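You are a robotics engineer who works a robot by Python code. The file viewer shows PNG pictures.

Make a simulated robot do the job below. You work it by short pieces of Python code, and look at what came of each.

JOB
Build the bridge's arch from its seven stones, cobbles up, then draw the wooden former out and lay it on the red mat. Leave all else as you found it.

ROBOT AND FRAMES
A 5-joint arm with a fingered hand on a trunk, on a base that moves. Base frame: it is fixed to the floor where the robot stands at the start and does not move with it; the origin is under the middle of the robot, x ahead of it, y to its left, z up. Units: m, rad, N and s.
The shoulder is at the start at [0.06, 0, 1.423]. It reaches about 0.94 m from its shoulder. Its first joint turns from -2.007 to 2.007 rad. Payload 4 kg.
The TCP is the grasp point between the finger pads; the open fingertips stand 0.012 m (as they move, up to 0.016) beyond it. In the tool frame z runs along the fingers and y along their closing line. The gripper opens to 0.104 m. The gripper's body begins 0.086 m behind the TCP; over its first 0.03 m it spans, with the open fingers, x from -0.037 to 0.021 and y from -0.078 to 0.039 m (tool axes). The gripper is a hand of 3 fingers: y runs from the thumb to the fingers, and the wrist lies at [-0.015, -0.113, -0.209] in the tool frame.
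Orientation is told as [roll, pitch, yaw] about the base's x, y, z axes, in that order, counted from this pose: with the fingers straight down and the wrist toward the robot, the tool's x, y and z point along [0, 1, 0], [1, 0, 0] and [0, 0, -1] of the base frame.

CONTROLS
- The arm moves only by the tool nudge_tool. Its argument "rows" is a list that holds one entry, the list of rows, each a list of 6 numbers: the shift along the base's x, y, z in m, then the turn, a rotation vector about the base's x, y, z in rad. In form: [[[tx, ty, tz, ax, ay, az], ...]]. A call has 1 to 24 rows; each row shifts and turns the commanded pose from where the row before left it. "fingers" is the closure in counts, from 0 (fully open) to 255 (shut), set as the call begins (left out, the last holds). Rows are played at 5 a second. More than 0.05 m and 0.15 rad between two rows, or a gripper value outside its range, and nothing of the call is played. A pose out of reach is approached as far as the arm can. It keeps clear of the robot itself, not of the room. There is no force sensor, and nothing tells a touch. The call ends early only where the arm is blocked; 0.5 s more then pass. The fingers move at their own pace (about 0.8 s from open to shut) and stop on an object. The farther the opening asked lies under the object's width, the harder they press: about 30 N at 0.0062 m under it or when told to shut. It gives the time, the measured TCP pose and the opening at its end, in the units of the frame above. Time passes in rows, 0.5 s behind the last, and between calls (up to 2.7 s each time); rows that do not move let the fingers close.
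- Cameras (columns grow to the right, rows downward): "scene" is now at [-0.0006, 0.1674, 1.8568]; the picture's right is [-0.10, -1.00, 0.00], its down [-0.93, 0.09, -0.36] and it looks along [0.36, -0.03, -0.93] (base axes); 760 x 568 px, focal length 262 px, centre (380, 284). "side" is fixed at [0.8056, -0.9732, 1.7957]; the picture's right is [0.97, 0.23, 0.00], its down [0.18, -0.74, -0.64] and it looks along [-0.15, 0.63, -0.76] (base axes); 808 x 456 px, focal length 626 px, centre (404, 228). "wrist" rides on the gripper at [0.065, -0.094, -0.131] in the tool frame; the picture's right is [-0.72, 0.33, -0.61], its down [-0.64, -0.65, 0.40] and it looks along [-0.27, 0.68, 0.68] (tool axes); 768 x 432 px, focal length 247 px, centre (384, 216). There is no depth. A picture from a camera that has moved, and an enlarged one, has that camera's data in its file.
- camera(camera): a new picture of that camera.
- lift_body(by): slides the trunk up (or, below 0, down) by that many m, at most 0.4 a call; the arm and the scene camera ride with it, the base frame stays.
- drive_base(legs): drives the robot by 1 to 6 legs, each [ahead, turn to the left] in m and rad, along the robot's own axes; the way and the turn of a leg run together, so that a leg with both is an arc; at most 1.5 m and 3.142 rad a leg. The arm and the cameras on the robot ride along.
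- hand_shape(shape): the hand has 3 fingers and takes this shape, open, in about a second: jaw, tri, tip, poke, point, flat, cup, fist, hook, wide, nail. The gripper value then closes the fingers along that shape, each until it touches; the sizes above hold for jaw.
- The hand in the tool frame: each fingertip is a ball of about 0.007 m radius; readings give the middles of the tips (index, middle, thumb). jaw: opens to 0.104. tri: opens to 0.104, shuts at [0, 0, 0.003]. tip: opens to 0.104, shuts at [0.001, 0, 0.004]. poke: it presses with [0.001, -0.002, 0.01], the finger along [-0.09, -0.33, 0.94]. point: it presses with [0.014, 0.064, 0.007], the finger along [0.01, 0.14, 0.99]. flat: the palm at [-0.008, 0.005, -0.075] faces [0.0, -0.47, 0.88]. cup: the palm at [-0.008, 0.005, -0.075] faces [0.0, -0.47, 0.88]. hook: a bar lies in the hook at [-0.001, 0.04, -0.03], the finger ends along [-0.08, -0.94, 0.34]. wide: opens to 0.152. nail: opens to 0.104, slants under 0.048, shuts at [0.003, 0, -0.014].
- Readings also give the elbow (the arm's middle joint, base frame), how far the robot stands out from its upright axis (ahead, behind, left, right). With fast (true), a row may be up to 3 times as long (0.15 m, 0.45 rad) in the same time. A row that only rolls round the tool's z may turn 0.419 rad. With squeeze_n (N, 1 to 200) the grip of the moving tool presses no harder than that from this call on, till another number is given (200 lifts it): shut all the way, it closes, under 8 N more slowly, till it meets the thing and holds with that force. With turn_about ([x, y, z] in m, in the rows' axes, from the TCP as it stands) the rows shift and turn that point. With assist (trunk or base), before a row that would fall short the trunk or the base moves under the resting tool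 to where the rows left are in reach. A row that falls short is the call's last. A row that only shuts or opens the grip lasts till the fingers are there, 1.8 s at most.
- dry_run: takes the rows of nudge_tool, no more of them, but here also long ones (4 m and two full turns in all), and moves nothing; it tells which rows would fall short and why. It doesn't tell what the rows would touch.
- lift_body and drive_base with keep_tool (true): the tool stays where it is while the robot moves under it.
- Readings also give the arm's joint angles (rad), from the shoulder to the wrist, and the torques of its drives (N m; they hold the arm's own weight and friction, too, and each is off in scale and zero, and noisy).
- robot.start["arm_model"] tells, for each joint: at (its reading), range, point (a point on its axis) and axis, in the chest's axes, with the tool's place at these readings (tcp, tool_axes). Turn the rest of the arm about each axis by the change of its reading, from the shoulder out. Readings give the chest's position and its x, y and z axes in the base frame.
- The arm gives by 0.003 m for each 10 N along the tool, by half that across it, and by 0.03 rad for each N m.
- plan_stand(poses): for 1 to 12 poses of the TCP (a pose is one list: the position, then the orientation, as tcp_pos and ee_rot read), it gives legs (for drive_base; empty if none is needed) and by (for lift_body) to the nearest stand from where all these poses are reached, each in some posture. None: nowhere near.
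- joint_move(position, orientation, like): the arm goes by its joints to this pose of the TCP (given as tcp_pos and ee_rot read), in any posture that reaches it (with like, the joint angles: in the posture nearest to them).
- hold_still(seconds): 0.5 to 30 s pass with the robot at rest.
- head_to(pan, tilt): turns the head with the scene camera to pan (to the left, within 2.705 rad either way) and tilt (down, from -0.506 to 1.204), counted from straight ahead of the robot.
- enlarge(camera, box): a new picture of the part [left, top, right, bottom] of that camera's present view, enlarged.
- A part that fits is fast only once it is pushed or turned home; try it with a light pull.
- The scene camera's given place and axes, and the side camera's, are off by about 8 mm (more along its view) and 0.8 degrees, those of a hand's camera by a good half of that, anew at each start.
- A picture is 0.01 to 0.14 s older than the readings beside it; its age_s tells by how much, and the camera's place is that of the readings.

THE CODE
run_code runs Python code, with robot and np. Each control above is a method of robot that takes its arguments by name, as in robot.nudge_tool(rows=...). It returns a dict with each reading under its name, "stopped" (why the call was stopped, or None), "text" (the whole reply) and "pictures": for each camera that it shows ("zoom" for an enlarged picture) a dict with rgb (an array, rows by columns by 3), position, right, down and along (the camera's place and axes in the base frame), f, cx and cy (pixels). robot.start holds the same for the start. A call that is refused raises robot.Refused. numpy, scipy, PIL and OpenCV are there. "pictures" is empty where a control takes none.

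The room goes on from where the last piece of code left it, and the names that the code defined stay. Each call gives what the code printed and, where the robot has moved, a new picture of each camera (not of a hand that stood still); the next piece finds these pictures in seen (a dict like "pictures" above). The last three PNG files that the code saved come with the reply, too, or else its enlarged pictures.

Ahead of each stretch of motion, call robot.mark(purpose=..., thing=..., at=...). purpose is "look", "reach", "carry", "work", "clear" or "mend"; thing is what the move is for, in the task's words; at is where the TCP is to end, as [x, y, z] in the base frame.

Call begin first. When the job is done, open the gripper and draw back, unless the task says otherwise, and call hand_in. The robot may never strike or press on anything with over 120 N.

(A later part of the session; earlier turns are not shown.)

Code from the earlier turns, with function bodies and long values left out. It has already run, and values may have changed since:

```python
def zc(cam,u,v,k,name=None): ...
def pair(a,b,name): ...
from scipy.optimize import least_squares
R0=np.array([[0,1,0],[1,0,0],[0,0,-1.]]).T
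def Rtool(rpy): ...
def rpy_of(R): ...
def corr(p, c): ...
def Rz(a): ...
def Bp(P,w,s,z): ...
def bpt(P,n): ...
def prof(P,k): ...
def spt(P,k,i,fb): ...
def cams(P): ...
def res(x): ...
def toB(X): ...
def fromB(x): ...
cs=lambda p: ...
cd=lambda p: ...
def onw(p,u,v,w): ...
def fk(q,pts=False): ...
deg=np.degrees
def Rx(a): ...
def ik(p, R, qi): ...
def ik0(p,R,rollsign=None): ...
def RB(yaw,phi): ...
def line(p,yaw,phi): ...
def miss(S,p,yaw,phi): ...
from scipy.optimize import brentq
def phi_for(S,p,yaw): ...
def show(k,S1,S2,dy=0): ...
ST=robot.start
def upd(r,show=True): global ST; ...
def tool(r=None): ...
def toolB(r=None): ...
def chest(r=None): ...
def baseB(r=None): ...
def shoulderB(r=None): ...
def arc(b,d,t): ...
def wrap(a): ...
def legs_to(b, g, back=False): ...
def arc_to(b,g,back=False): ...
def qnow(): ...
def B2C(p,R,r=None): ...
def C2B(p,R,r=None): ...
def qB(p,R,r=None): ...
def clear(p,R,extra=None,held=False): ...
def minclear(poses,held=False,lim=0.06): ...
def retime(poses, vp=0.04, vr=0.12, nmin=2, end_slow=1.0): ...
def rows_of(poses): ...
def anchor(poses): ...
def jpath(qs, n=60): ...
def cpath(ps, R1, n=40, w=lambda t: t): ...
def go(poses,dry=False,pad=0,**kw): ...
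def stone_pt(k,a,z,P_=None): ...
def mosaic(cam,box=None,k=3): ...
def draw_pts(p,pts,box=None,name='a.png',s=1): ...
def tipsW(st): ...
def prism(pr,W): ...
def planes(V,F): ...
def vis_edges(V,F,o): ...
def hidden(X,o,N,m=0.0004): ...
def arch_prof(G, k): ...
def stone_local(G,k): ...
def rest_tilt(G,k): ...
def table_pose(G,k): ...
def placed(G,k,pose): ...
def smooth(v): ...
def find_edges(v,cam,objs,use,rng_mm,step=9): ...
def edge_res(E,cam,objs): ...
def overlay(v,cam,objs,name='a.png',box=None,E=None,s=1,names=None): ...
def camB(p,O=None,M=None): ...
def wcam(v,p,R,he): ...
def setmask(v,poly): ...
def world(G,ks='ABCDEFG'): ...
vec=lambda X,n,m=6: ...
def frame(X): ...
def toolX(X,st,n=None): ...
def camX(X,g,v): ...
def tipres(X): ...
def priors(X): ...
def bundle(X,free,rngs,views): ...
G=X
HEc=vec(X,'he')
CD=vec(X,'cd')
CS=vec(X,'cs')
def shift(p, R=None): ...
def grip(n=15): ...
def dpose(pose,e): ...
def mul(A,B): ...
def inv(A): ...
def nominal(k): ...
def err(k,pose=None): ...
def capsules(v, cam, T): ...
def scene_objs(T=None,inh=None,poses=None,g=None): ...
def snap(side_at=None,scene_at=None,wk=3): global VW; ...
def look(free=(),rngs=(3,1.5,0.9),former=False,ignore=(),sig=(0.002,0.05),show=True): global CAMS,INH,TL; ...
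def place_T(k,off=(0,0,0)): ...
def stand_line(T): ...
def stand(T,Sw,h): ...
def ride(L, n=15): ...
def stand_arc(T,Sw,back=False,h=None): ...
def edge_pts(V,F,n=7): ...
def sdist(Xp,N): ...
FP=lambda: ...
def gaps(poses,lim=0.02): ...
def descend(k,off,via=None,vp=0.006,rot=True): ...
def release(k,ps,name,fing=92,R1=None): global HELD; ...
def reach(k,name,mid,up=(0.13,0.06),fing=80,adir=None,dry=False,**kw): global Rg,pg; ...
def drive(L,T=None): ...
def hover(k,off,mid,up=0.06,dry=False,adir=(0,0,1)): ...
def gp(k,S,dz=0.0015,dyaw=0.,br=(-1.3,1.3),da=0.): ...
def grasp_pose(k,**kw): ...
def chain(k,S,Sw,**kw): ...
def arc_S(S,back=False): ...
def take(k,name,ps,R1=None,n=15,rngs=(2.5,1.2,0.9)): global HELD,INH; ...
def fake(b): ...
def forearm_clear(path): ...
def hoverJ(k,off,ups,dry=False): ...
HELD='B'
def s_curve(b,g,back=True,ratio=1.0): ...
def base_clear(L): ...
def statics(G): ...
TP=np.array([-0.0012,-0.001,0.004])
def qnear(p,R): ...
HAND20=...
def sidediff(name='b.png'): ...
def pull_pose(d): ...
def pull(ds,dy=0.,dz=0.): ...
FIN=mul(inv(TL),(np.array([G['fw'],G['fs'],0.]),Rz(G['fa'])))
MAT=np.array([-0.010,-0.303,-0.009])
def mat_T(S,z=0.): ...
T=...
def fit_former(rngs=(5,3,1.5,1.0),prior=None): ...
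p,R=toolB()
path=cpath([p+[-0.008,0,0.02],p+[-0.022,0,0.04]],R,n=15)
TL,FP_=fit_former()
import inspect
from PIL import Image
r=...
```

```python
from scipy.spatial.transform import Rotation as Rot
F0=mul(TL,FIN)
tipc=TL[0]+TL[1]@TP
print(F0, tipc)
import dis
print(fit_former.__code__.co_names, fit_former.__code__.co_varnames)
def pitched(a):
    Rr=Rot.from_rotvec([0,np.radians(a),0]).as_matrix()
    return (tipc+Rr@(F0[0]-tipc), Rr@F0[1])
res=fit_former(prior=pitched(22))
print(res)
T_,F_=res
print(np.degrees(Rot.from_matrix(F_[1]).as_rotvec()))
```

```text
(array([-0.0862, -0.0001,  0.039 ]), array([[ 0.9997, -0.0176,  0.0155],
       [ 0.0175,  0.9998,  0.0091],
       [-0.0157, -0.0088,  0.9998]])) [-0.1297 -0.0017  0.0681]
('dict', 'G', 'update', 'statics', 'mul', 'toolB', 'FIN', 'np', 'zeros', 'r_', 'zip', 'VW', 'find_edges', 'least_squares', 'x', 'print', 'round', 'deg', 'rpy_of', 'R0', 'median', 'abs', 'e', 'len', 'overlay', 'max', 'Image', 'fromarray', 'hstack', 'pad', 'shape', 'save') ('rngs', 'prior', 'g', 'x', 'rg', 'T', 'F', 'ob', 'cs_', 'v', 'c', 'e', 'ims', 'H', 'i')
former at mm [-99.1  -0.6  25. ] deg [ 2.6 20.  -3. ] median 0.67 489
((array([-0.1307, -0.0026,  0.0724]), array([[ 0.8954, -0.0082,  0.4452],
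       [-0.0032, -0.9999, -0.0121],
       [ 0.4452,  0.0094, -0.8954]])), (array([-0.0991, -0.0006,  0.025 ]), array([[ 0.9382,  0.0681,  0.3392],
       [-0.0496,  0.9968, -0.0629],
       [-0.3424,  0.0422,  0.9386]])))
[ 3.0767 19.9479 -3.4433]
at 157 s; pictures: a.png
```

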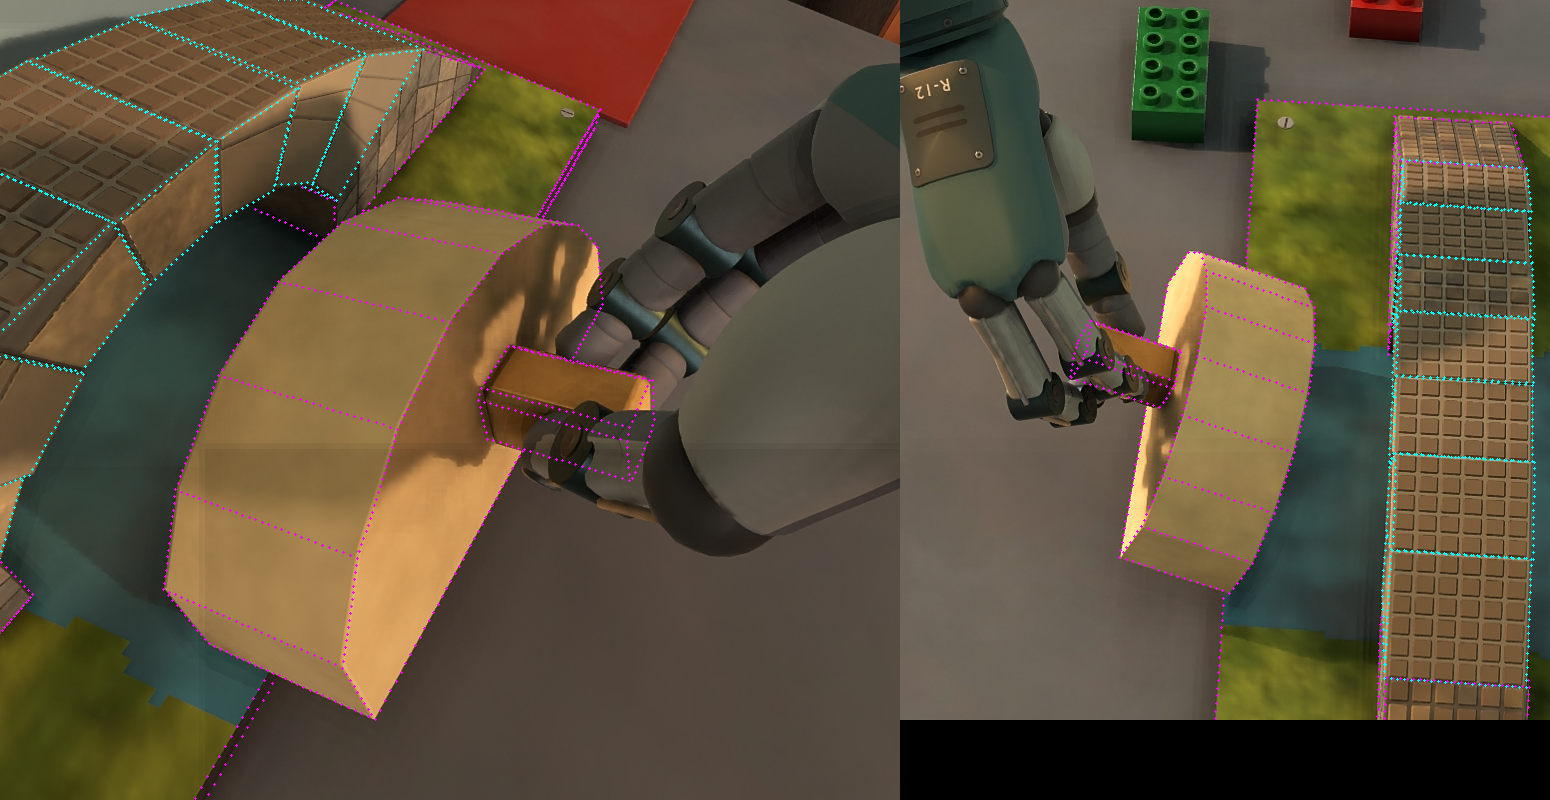

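```python
FIN0=FIN
FIN=mul(inv(T_),F_)
print(FIN)
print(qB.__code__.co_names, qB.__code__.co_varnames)
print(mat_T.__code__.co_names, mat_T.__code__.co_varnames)
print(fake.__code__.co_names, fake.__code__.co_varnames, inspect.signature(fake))
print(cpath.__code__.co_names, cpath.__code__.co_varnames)
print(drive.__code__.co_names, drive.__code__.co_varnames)
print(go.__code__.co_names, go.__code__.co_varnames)
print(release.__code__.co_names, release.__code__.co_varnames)
print(shoulderB(), qB(*toolB()))
for d in [0.29,0.31,0.33,0.35]:
    b=baseB(); h=np.radians(b[2]); nb=np.array([b[0]+d*np.cos(h),b[1]+d*np.sin(h),b[2]])
    S=shoulderB()+np.array([d*np.cos(h),d*np.sin(h),0])
    try:
        T=mat_T(S,0.0)
        print(d,nb,T[0],np.round(T[1],3).tolist(), base_clear([[d,0]]))
        Fm=mul(T,FIN); print('  former',Fm[0],np.degrees(Rot.from_matrix(Fm[1]).as_rotvec()))
        print('  q',qB(T[0],T[1],fake(nb)))
    except Exception as e: print('err',repr(e))
```

```text
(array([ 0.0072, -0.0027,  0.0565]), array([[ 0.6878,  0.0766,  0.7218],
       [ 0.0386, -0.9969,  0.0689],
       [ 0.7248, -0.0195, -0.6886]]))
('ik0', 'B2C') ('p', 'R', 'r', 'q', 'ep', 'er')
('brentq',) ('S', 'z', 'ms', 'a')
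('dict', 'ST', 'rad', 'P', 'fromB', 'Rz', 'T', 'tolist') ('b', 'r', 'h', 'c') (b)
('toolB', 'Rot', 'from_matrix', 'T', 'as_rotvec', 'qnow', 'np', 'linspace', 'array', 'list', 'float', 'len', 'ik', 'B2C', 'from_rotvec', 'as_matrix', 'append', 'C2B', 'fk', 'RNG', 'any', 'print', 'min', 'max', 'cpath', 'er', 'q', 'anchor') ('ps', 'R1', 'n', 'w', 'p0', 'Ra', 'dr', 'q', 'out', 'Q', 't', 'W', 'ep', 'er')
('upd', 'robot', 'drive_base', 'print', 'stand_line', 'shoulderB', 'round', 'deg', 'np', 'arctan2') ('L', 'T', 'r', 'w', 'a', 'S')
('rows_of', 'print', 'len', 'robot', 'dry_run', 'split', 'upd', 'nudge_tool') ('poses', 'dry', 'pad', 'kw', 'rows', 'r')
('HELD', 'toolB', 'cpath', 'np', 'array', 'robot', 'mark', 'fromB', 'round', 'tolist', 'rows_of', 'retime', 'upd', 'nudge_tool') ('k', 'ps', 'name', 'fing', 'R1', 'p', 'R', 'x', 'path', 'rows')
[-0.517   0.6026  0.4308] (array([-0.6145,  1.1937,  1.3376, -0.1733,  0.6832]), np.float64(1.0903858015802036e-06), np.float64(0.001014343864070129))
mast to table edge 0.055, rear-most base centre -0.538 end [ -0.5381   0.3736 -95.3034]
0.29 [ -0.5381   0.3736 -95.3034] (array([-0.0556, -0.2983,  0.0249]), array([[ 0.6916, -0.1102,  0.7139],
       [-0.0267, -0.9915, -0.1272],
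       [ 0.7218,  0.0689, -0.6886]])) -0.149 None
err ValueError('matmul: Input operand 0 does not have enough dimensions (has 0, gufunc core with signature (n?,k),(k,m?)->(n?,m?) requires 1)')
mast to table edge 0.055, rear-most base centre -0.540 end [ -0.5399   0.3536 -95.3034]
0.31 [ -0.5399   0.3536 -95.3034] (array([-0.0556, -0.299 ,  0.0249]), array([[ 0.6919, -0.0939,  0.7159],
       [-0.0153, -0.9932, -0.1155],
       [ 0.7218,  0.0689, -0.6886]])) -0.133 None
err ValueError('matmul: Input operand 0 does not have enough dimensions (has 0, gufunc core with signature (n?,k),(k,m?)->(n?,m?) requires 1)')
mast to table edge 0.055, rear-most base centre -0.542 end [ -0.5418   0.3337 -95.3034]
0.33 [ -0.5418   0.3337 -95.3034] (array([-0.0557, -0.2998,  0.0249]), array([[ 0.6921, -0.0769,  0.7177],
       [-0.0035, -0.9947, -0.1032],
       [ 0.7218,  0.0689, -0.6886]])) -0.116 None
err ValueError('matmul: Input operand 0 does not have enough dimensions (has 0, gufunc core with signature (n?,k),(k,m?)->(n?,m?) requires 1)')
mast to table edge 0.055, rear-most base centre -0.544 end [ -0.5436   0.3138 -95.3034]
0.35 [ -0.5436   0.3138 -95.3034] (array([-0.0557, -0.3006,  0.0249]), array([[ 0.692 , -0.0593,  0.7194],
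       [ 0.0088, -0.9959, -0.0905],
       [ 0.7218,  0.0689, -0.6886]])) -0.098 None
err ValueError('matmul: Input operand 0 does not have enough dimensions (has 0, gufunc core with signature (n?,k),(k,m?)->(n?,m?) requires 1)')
at 157 s; pictures: none, as the robot has not moved
```

```python
d=0.33
b=baseB(); h=np.radians(b[2]); nb=np.array([b[0]+d*np.cos(h),b[1]+d*np.sin(h),b[2]])
S=shoulderB()+np.array([d*np.cos(h),d*np.sin(h),0])
T,a=mat_T(S,0.0)
print(T,a)
print(qB(T[0],T[1],fake(nb)))
Fm=mul(T,FIN); print('former',Fm[0],np.degrees(Rot.from_matrix(Fm[1]).as_rotvec()))
cor=np.array([[x,y,0] for x in(-.022,.022) for y in(-.0655,.0655)]+[[-.058,0,0]])
print(cor@Fm[1].T+Fm[0])
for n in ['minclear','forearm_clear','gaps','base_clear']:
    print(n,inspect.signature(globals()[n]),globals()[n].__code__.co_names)
print(HELD)
```

```text
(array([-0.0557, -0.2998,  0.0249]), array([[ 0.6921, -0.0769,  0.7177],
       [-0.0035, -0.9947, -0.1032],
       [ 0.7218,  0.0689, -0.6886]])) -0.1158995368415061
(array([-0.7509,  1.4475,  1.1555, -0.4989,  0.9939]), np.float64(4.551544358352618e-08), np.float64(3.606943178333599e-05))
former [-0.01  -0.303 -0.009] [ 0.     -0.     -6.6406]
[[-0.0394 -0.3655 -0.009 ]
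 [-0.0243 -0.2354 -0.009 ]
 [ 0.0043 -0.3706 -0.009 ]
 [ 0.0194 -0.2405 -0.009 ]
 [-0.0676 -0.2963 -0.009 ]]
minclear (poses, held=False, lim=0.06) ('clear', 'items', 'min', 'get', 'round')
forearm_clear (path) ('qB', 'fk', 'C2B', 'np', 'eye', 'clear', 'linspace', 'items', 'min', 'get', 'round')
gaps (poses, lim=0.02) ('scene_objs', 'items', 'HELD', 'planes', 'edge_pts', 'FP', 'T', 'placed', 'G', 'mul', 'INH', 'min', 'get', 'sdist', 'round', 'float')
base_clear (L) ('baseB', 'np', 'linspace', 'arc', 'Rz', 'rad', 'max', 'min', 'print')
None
at 157 s; pictures: none, as the robot has not moved
```

```python
robot.mark(purpose='carry',thing='wooden former',at=np.round(fromB(T[0]),3).tolist())
drive([[0.33,0]])
print(toolB(), baseB(), ST['tips'] if 'tips' in ST else list(ST.keys()))
```

```text
t 159.6 stopped None | tcpB [-0.1599 -0.3307  0.073 ] rpyB [ 26.41  -0.63 -90.41] open 0.0099 q [-0.614  1.196  1.333 -0.171  0.686] baseB [ -0.5421   0.3347 -95.2919] chest z 1.2437
(array([-0.1599, -0.3307,  0.073 ]), array([[ 0.8956, -0.0072,  0.4448],
       [-0.0016, -0.9999, -0.0131],
       [ 0.4448,  0.011 , -0.8956]])) [ -0.5421   0.3347 -95.2919] ['stopped', 'text', 'clock', 'tcp_pos', 'ee_rot', 'opening', 'shape', 'fingertips', 'joint angles', 'joint torques', 'elbow', 'trunk travel left (down, up)', 'robot x, y, heading', 'stands out', 'chest position', 'chest axes', 'head pan, tilt', 'pictures']
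at 160 s; pictures: scene, wrist, side
```

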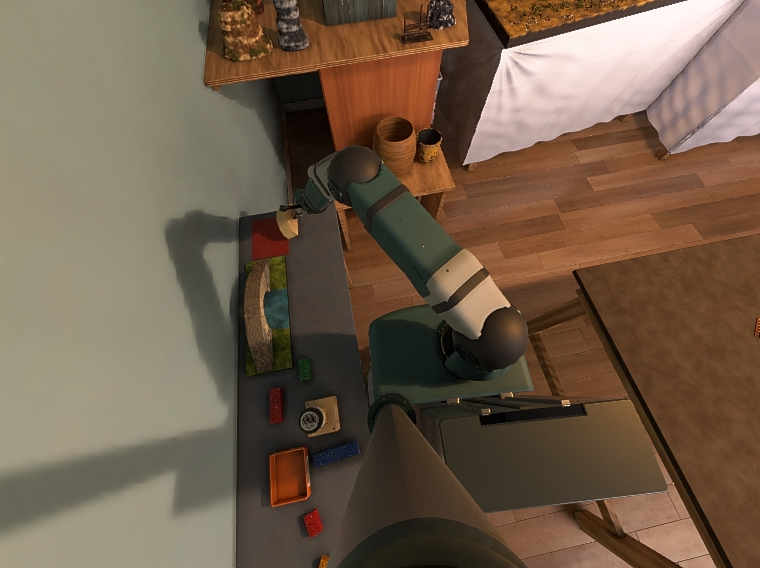

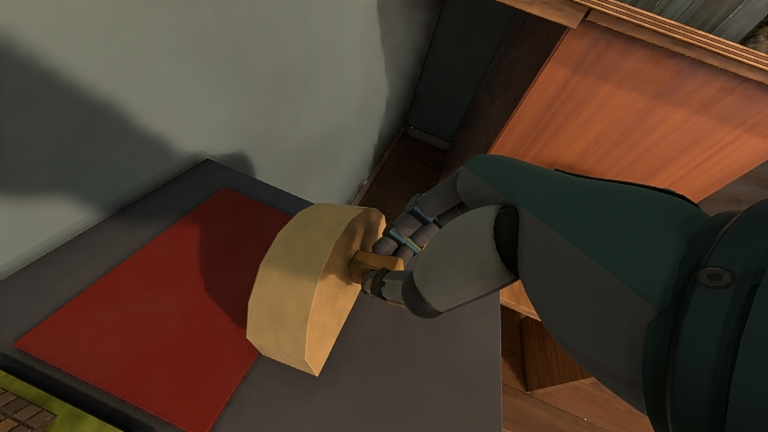

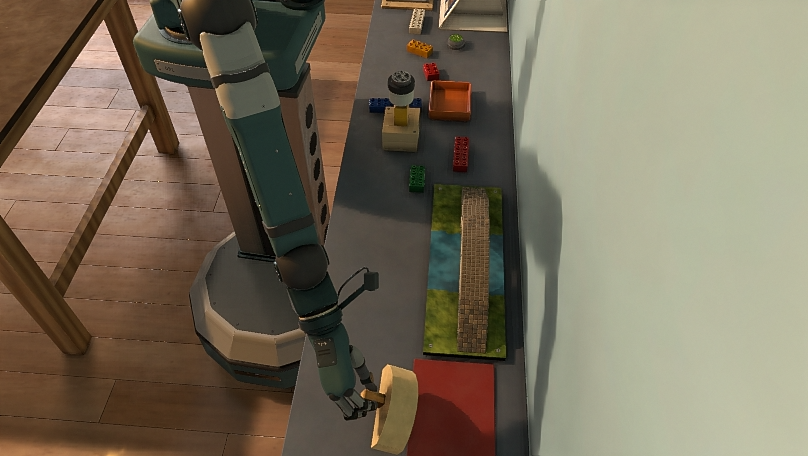

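```python
Fg=mul(toolB(),FIN)
snap(side_at=Fg[0]+[0.03,0.05,0.02])
setmask(VW[0],HAND20)
TL=toolB(); tipc=TL[0]+TL[1]@TP; F0=Fg
T_,F_=fit_former(prior=pitched(4))
print(T_[0]-TL[0], np.degrees(Rot.from_matrix(F_[1]).as_rotvec()), (T_[0]+T_[1]@TP-F_[0])@F_[1], ST['fingertips'])
```

```text
former at mm [-131.8 -327.6   23.7] deg [ 1.5 23.  -1.4] median 0.58 386
[-0.0011  0.0008 -0.0001] [ 1.7873 22.9825 -1.6692] [-0.0437 -0.0013  0.0304] [[0.006, 0.0122, 0.0043], [-0.0094, 0.012, 0.0025], [-0.0003, -0.0157, 0.0033]]
at 160 s; pictures: a.png
```

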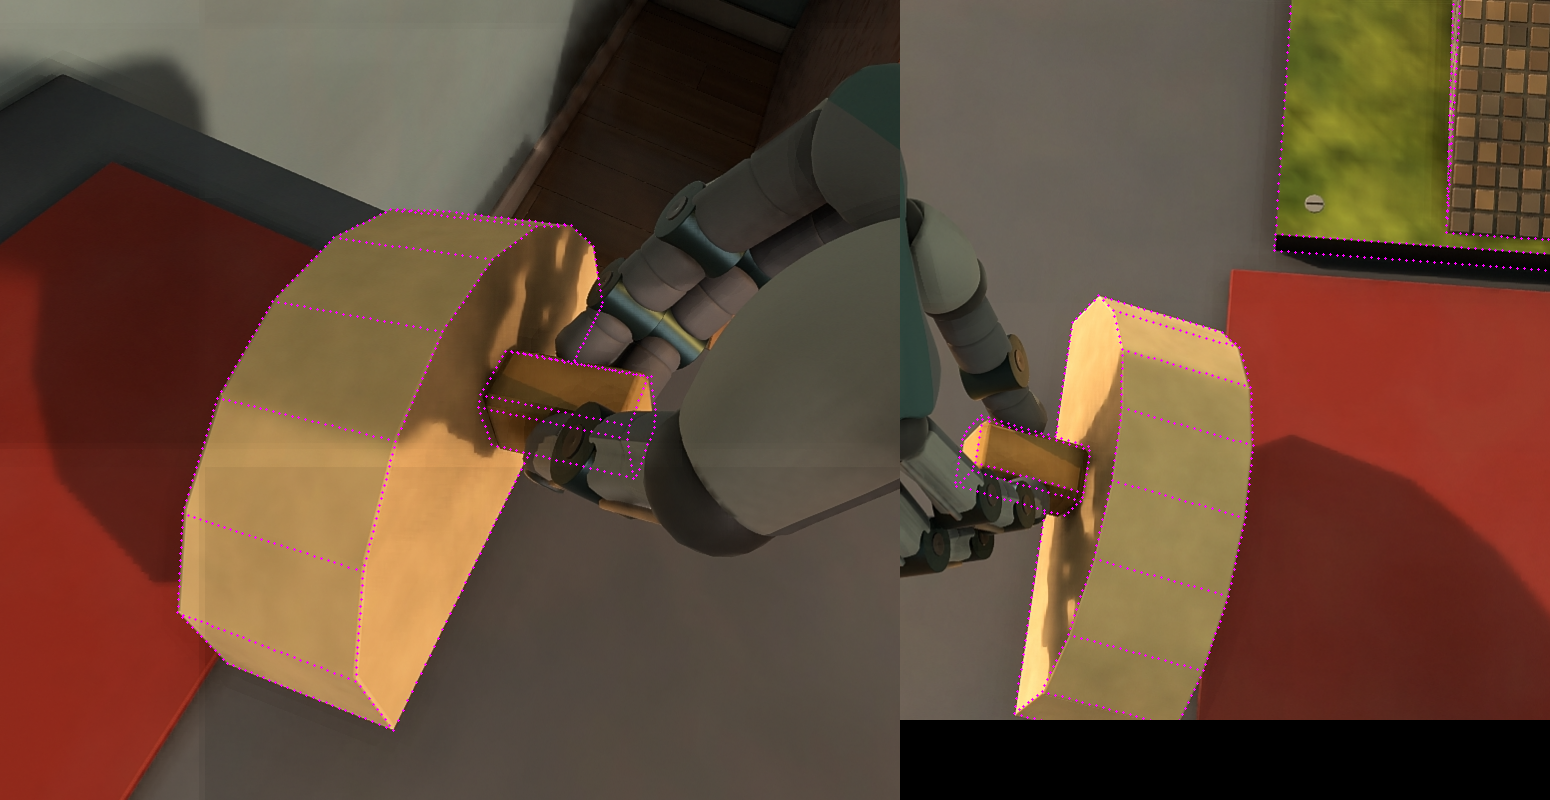

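```python
FIN=mul(inv(T_),F_)
T,a=mat_T(shoulderB(),0.007)
print(T,np.degrees(a),qB(*T))
p,R=toolB()
path=cpath([p+[0.045,0.012,0.0],T[0]+[-0.012,-0.003,0.022],T[0]],T[1])
print('er',cpath.er,cpath.q)
ps=retime(path,0.02,0.06,end_slow=0.5)
for P_ in ps:
    Fm=mul(P_,FIN); c=cor[:4]@Fm[1].T+Fm[0]
    print(np.round(P_[0]*1000,1),np.round(Fm[0]*1000,1),np.round(np.degrees(Rot.from_matrix(Fm[1]).as_rotvec()),1),'low',round(c[:,2].min()*1000,1))
print(minclear(ps),forearm_clear(ps))
go(ps,dry=True)
```

```text
(array([-0.0559, -0.2994,  0.0319]), array([[ 0.6495, -0.114 ,  0.7518],
       [-0.0421, -0.9926, -0.1142],
       [ 0.7592,  0.0425, -0.6495]])) -7.179582124298794 (array([-0.7502,  1.4397,  1.1737, -0.5269,  1.0611]), np.float64(7.967073977992187e-08), np.float64(6.241637384621107e-05))
er 6.241637385040721e-05 [-0.7502  1.4397  1.1737 -0.5269  1.0611]
[-159.9 -330.7   73. ] [-130.8 -328.4   23.8] [ 1.7 23.  -1.6] low 13.6
[-153.8 -329.1   72.8] [-123.8 -327.    24.2] [ 1.6 22.  -2. ] low 14.5
[-139.  -324.9   71.6] [-107.  -323.6   24.3] [ 1.4 19.6 -2.7] low 15.8
[-121.9 -319.8   68.7] [ -87.4 -319.3   23. ] [ 1.2 16.6 -3.4] low 16.0
[-105.5 -314.8   64.3] [ -68.7 -315.    20.5] [ 1.  13.6 -4.1] low 14.8
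[ -90.6 -310.1   58.6] [ -51.5 -311.    16.8] [ 0.8 10.5 -4.8] low 12.4
[ -77.4 -305.9   51.9] [ -36.3 -307.5   12.2] [ 0.6  7.5 -5.4] low 9.1
[ -66.6 -302.5   44.3] [ -23.4 -304.9    6.9] [ 0.4  4.5 -6.1] low 5.0
[ -58.6 -300.1   36.1] [ -13.5 -303.3    1. ] [ 0.1  1.4 -6.8] low 0.4
[ -55.9 -299.4   31.9] [ -10. -303.   -2.] [-0.   0.  -7.2] low -2.0
{'table': 0.026, 'board': 0.054} {'table': 0.026, 'board': 0.054}
9 rows; every row is in reach
at 160 s; pictures: scene, wrist, side
```

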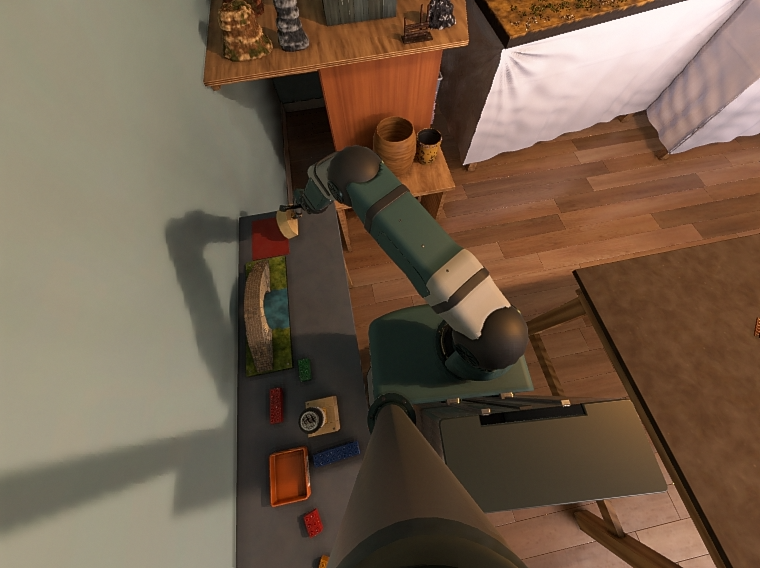

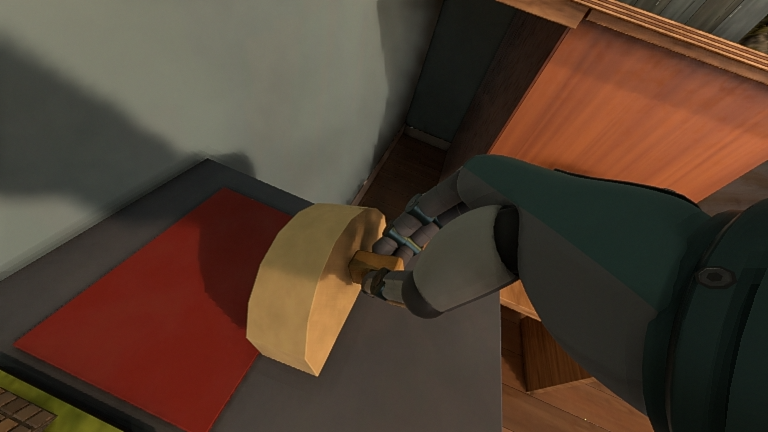

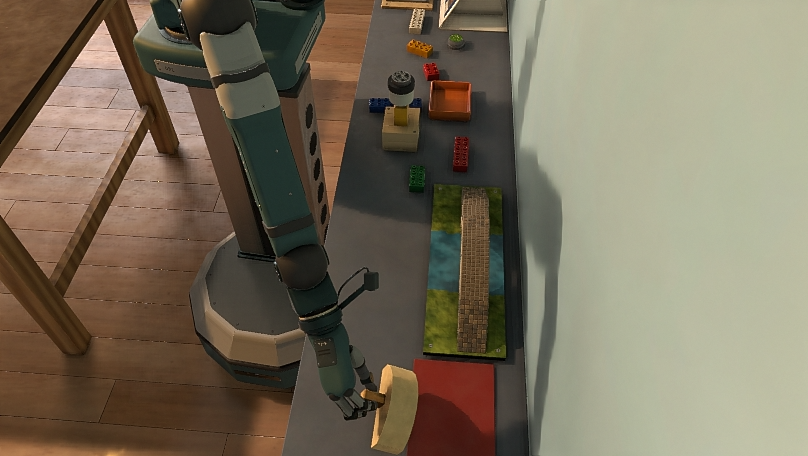

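```python
robot.mark(purpose='carry',thing='wooden former',at=np.round(fromB(T[0]-[0,0,0.007]),3).tolist())
go(ps)
Fg=mul(toolB(),FIN)
snap(side_at=Fg[0]+[0.0,0.06,0.02])
setmask(VW[0],HAND20)
TL=toolB(); tipc=TL[0]+TL[1]@TP; F0=Fg
T_,F_=fit_former(prior=pitched(0))
print(T_[0]-TL[0], np.degrees(Rot.from_matrix(F_[1]).as_rotvec()), (T_[0]+T_[1]@TP-F_[0])@F_[1], ST['fingertips'])
```

```text
t 161.7 stopped None | tcpB [-0.0578 -0.299   0.0314] rpyB [ 49.45  -2.52 -96.49] open 0.0099 q [-0.75   1.435  1.183 -0.534  1.059] baseB [ -0.5421   0.3329 -95.2977] chest z 1.2424
former at mm [ -13.5 -302.4   -3.5] deg [-0.   1.3 -6.6] median 0.49 384
[-0.0005 -0.0001  0.0002] [ 0.075   1.3425 -6.6386] [-0.0434 -0.001   0.0305] [[0.006, 0.0122, 0.0043], [-0.0094, 0.012, 0.0025], [-0.0003, -0.0157, 0.0033]]
at 162 s; pictures: scene, wrist, side, a.png
```

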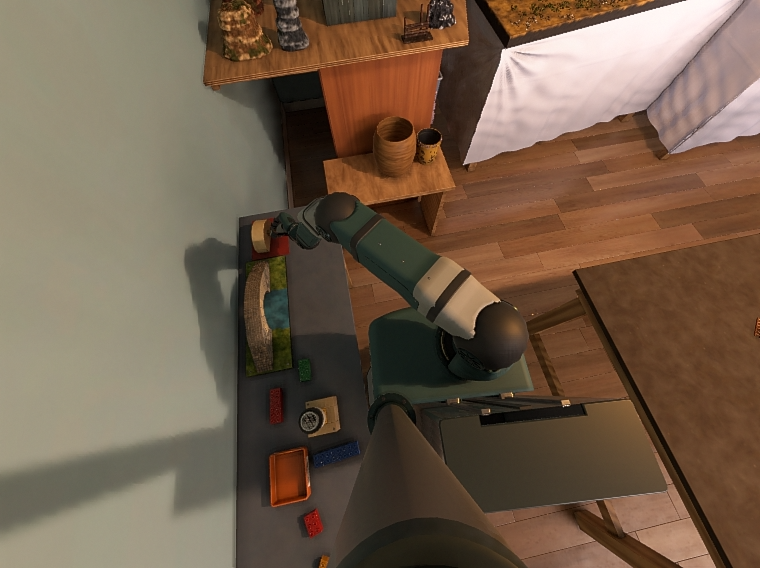

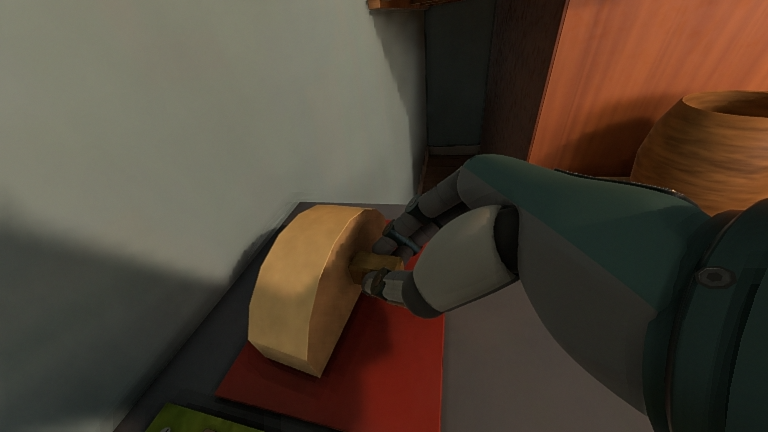

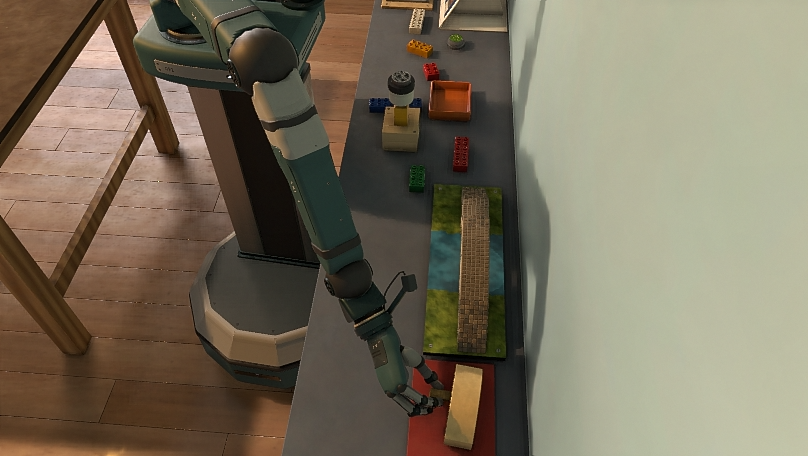

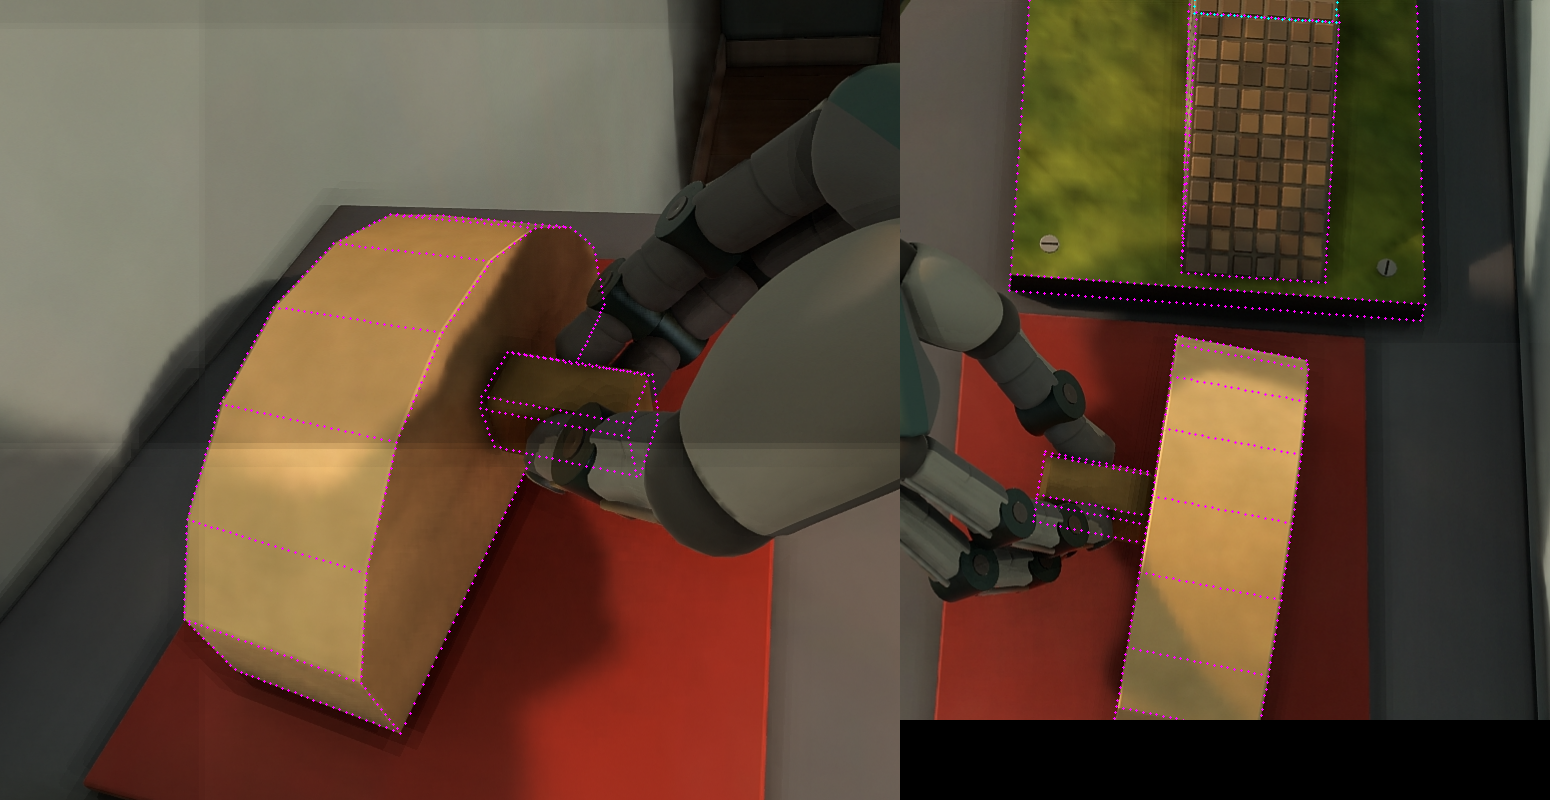

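```python
FIN=mul(inv(T_),F_)
p,R=toolB()
path=cpath([p+[0,0,-0.0068]],R)
ps=retime(path,0.004,0.06,nmin=2)
print([np.round(x[0]*1000,1) for x in ps])
go(ps)
Fg=mul(toolB(),FIN)
snap(side_at=Fg[0]+[0.0,0.06,0.02])
setmask(VW[0],HAND20)
TL=toolB(); tipc=TL[0]+TL[1]@TP; F0=Fg
T_,F_=fit_former(prior=pitched(0))
print(T_[0]-TL[0], np.degrees(Rot.from_matrix(F_[1]).as_rotvec()), (T_[0]+T_[1]@TP-F_[0])@F_[1], ST['fingertips'])
```

```text
[array([ -57.8, -299. ,   31.4]), array([ -57.8, -299. ,   30.2]), array([ -57.8, -299. ,   27.4]), array([ -57.8, -299. ,   25.3]), array([ -57.8, -299. ,   24.6])]
t 162.8 stopped None | tcpB [-0.056  -0.3006  0.0257] rpyB [ 49.68  -2.58 -96.6 ] open 0.01 q [-0.75   1.454  1.162 -0.532  1.061] baseB [ -0.5426   0.3333 -95.3034] chest z 1.2425
former at mm [ -12.  -302.1   -8. ] deg [-0.1 -0.  -5.9] median 0.47 363
[-0.0014  0.0014  0.0003] [-0.1241 -0.0044 -5.8884] [-0.0431 -0.001   0.0304] [[0.006, 0.0122, 0.0043], [-0.0094, 0.012, 0.0025], [-0.0006, -0.0144, 0.0027]]
at 163 s; pictures: scene, wrist, side, a.png
```

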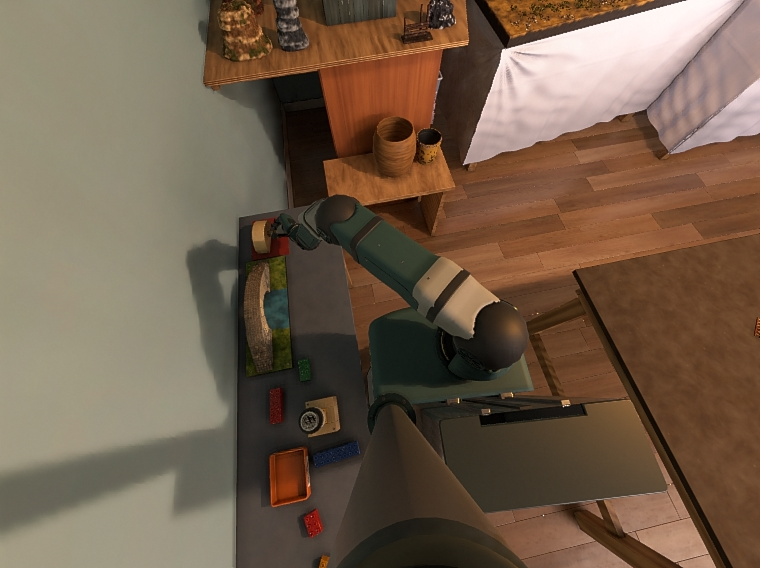

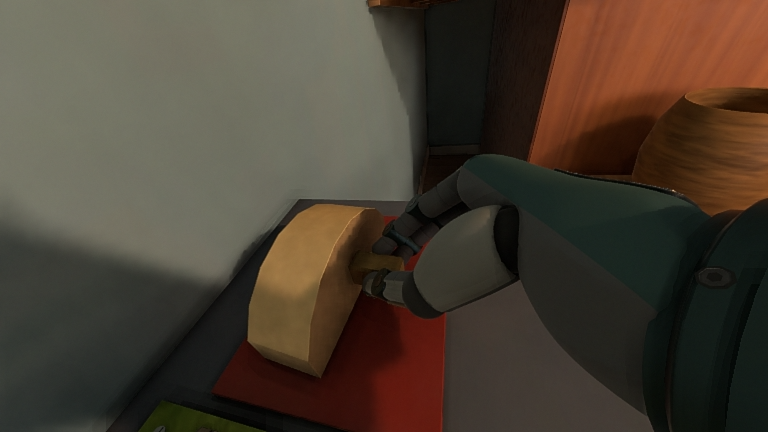

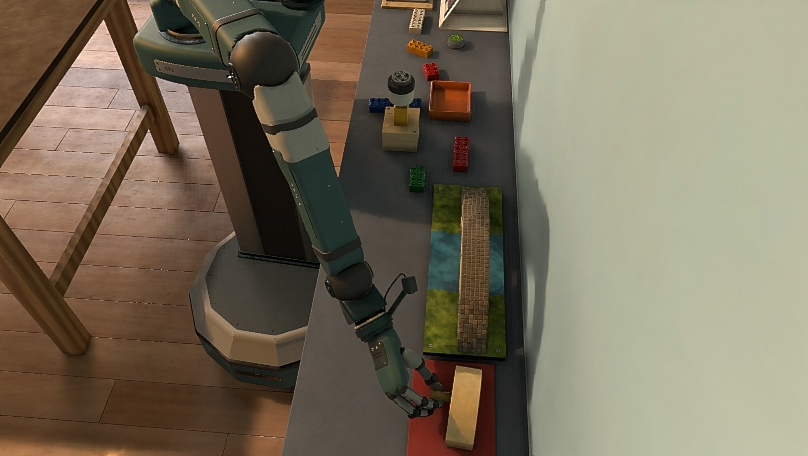

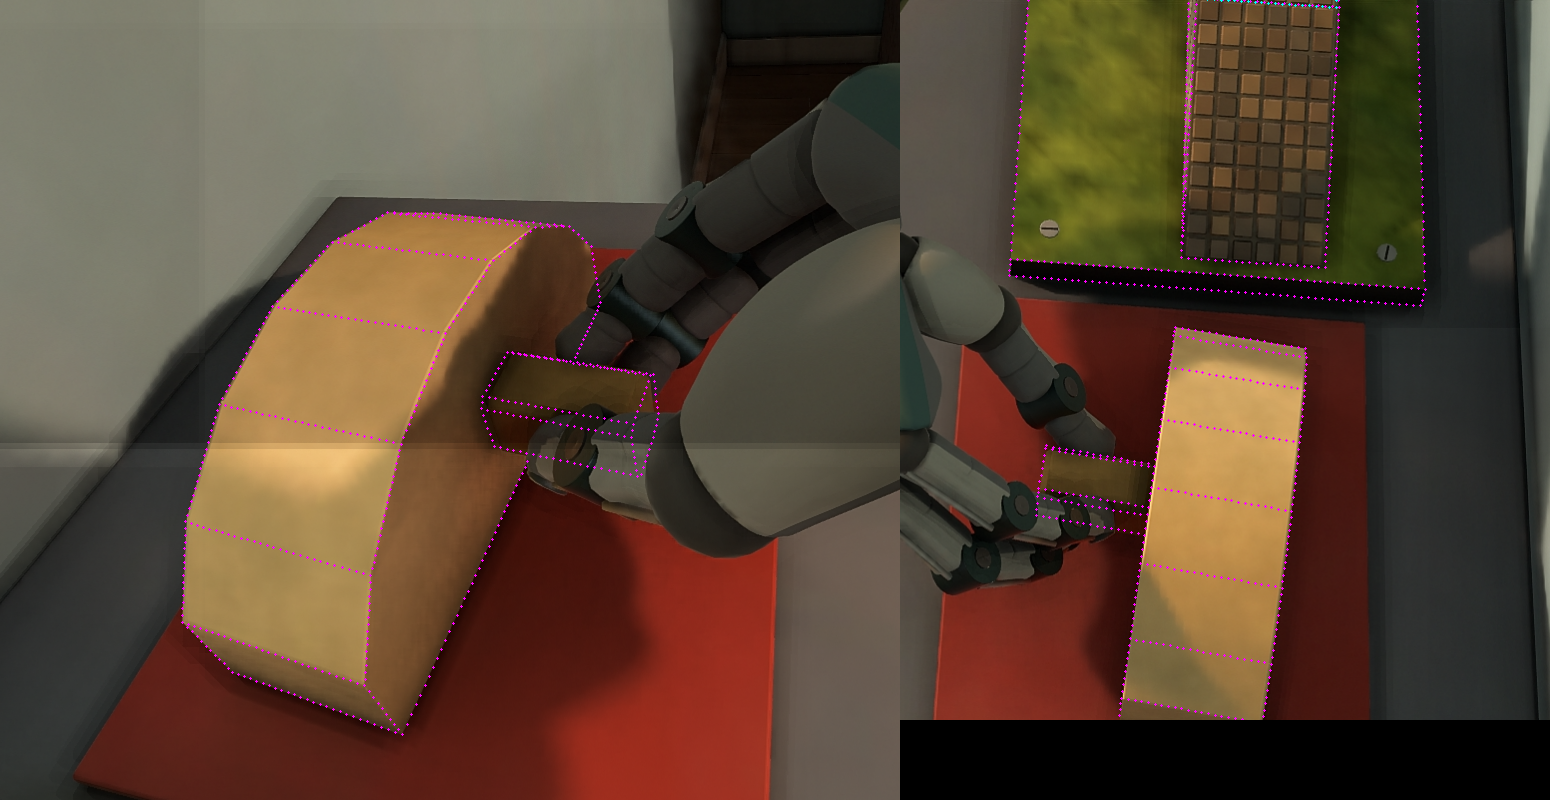

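```python
p,R=toolB()
path=cpath([p+[-0.045,0.006,0.022],p+[-0.10,0.02,0.07],p+[-0.135,0.035,0.125]],R)
print('er',cpath.er,cpath.q)
ps=retime(path,0.035,0.1)
print([np.round(x[0]*1000).tolist() for x in ps])
print(minclear(ps),forearm_clear(ps))
rows=[[0.0]*6]*2+rows_of(ps)
print(len(rows), np.round(rows,4))
print(robot.dry_run(rows=[rows])['text'][:300])
```

```text
er 0.11387142064656072 [-0.6194  0.95    1.8742 -0.7384  0.9965]
[[-56.0, -301.0, 26.0], [-66.0, -299.0, 31.0], [-88.0, -295.0, 44.0], [-112.0, -290.0, 63.0], [-135.0, -284.0, 83.0], [-156.0, -278.0, 105.0], [-176.0, -272.0, 129.0], [-187.0, -267.0, 145.0], [-191.0, -266.0, 151.0]]
{'table': 0.02, 'board': 0.051} {'table': 0.02, 'board': 0.051}
10 [[ 0.      0.      0.      0.      0.      0.    ]
 [ 0.      0.      0.      0.      0.      0.    ]
 [-0.0097 -0.0001  0.005  -0.0028  0.0027 -0.0068]
 [-0.0226  0.0004  0.0138 -0.0063  0.0064 -0.0158]
 [-0.025   0.0014  0.0185 -0.0067  0.0075 -0.0177]
 [-0.0235  0.0021  0.0203 -0.0061  0.0075 -0.0167]
 [-0.0219  0.0028  0.022  -0.0055  0.0073 -0.0158]
 [-0.0201  0.0035  0.0235 -0.0048  0.007  -0.0145]
 [-0.0118  0.0026  0.0158 -0.0027  0.0042 -0.0085]
 [-0.0042  0.001   0.0061 -0.0009  0.0015 -0.003 ]]
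every row is in reach
fingertips at the last pose, as now bent (base frame): [[0.624, -0.531, 0.964], [0.613, -0.531, 0.954], [0.621, -0.505, 0.959]]
at 163 s; pictures: scene, wrist, side
```

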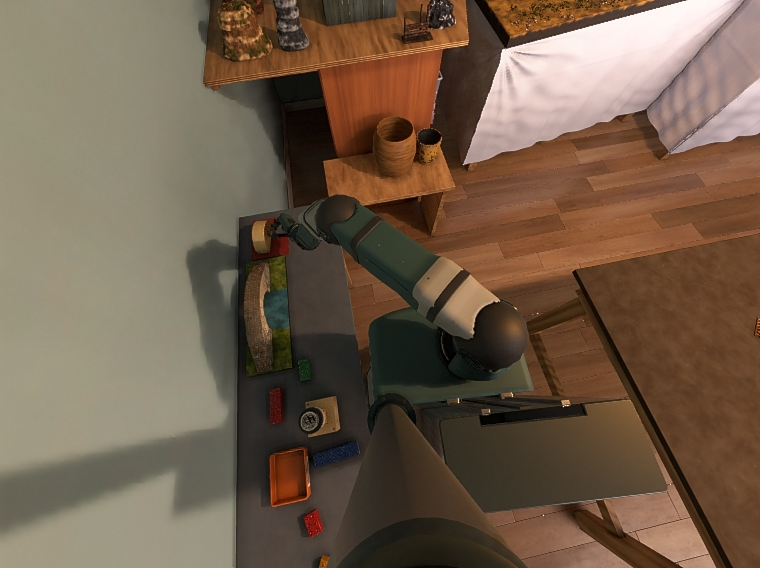

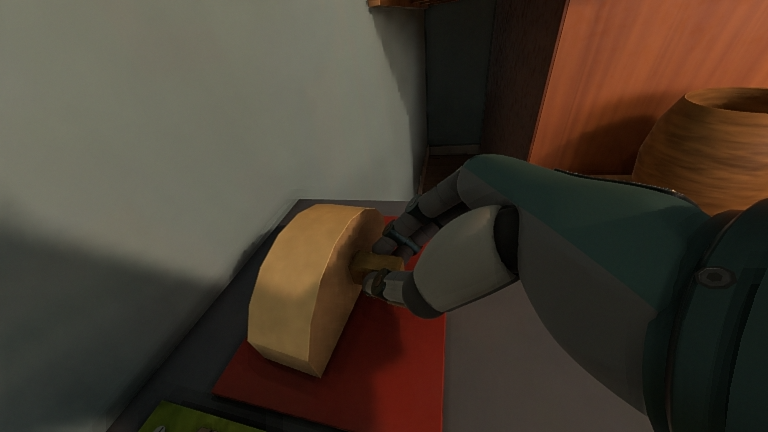

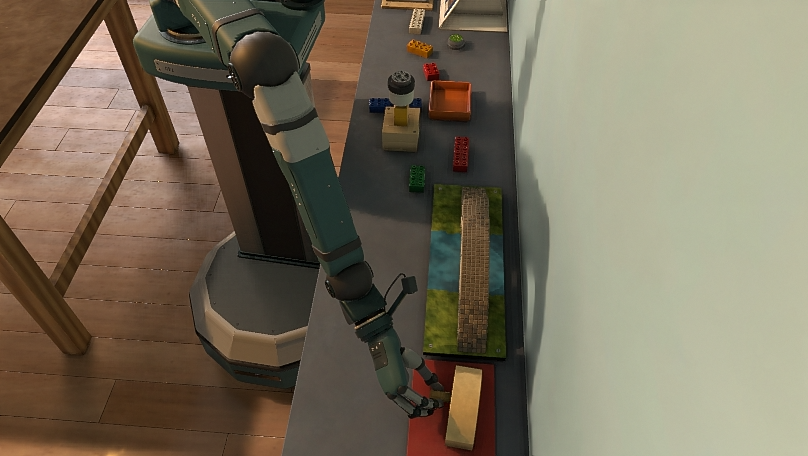

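```python
robot.mark(purpose='clear',thing='wooden former',at=np.round(fromB(ps[-1][0]),3).tolist())
r=robot.nudge_tool(rows=[rows[1:]],fingers=0)
upd(r)
print(sidediff())
```

```text
t 169.8 stopped None | tcpB [-0.1923 -0.2633  0.1495] rpyB [  46.93   -4.47 -102.22] open 0.099 q [-0.618  0.951  1.878 -0.737  0.997] baseB [ -0.5424   0.3332 -95.2977] chest z 1.2424
shift in side picture, mm (right, down, match): {'D': (0.05, -0.02, 0.9), 'E': (-0.78, -0.24, 0.79), 'A': (-1.28, -0.26, 0.8), 'B': (-1.36, 0.16, 0.84), 'C': (-1.08, -0.04, 0.94), 'F': (-0.62, -0.03, 0.93), 'G': (0.0, 0.0, 0.99)}
None
at 170 s; pictures: scene, wrist, side, b.png
```

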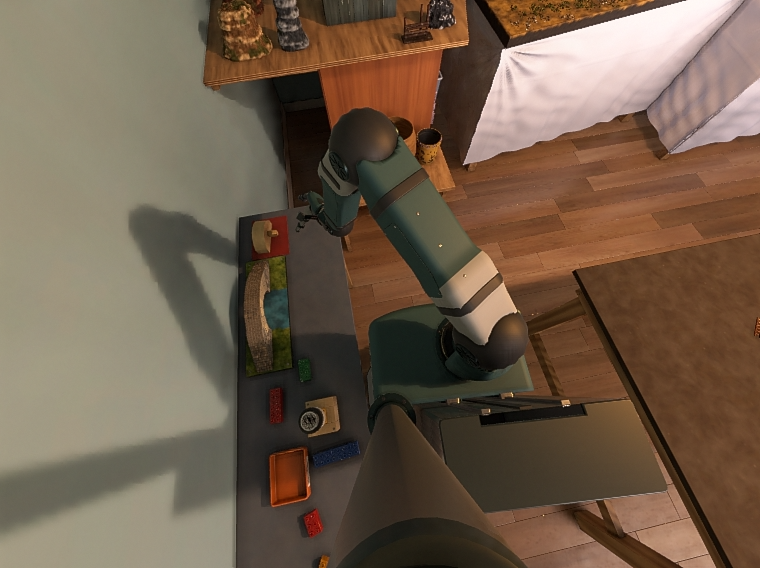

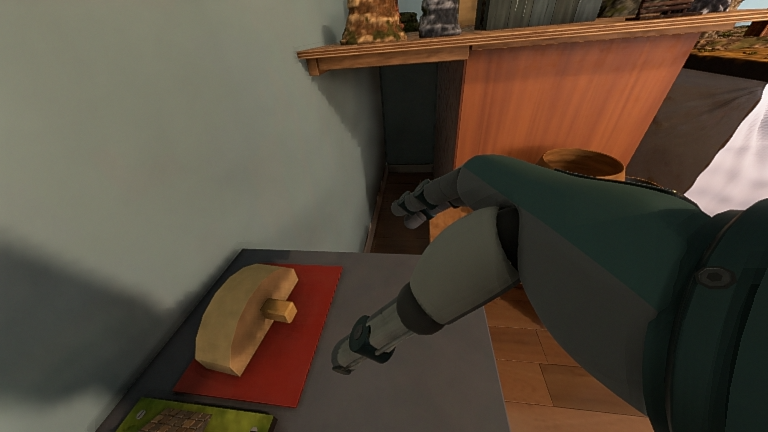

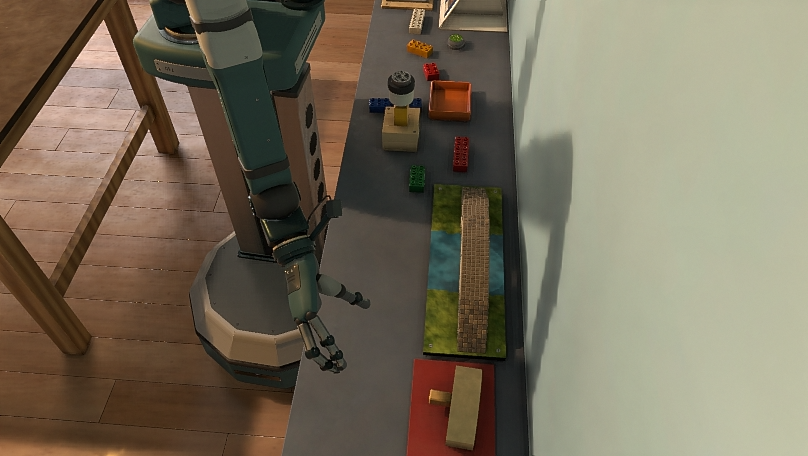

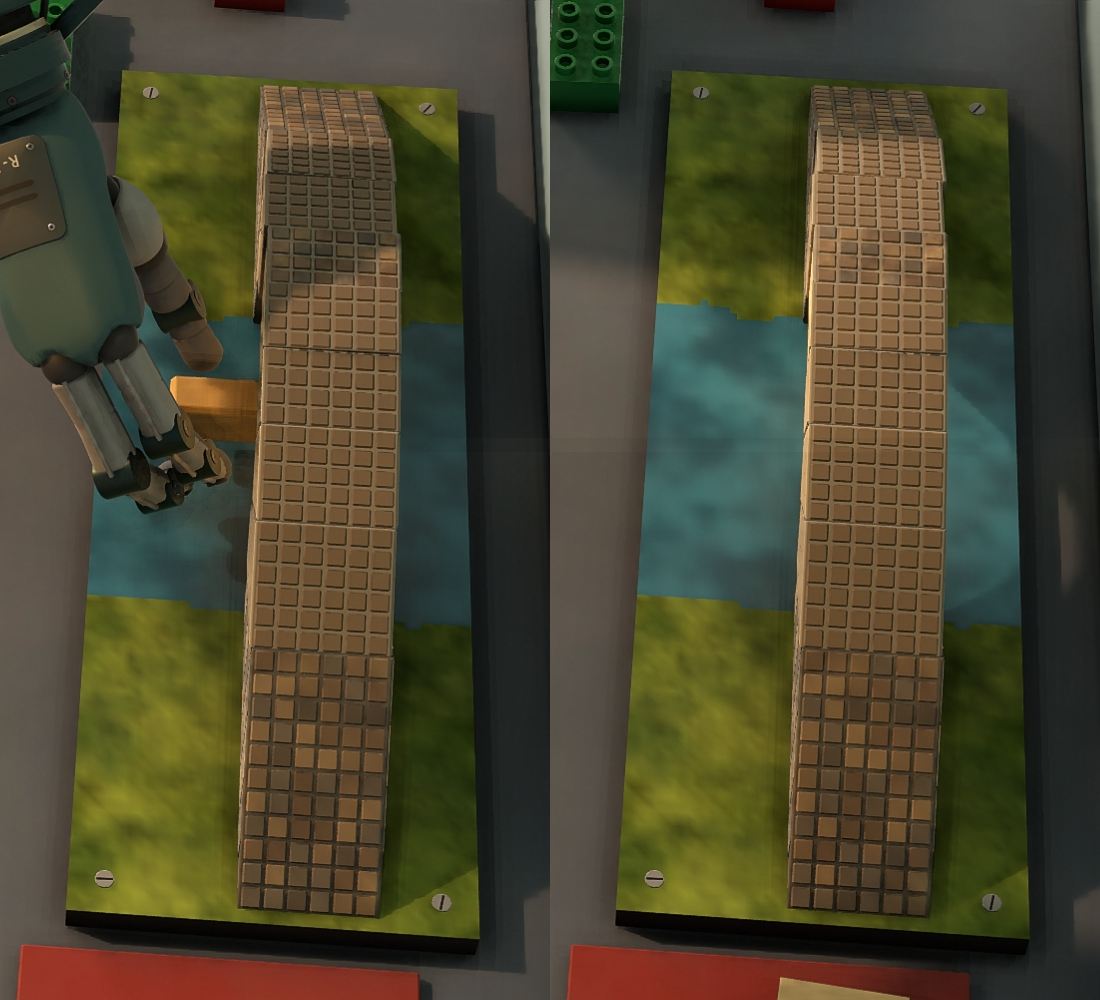

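```python
a0=robot.start['pictures']['side']['rgb']; a1=robot.camera(camera='side')['pictures']['side']['rgb']
im=np.hstack([a0[:,270:560],a1[:,270:560]])
Image.fromarray(im).resize((im.shape[1]*2,im.shape[0]*2),Image.LANCZOS).save('cmp.png')
z=robot.enlarge(camera='scene',box=[200,200,380,385])['pictures']['zoom']['rgb']
Image.fromarray(np.rot90(z,-1)).save('arch.png')
z=robot.enlarge(camera='wrist',box=[130,230,400,432])['pictures']['zoom']['rgb']
Image.fromarray(z).save('mat.png')
```

```text
at 170 s; pictures: cmp.png, arch.png, mat.png
```

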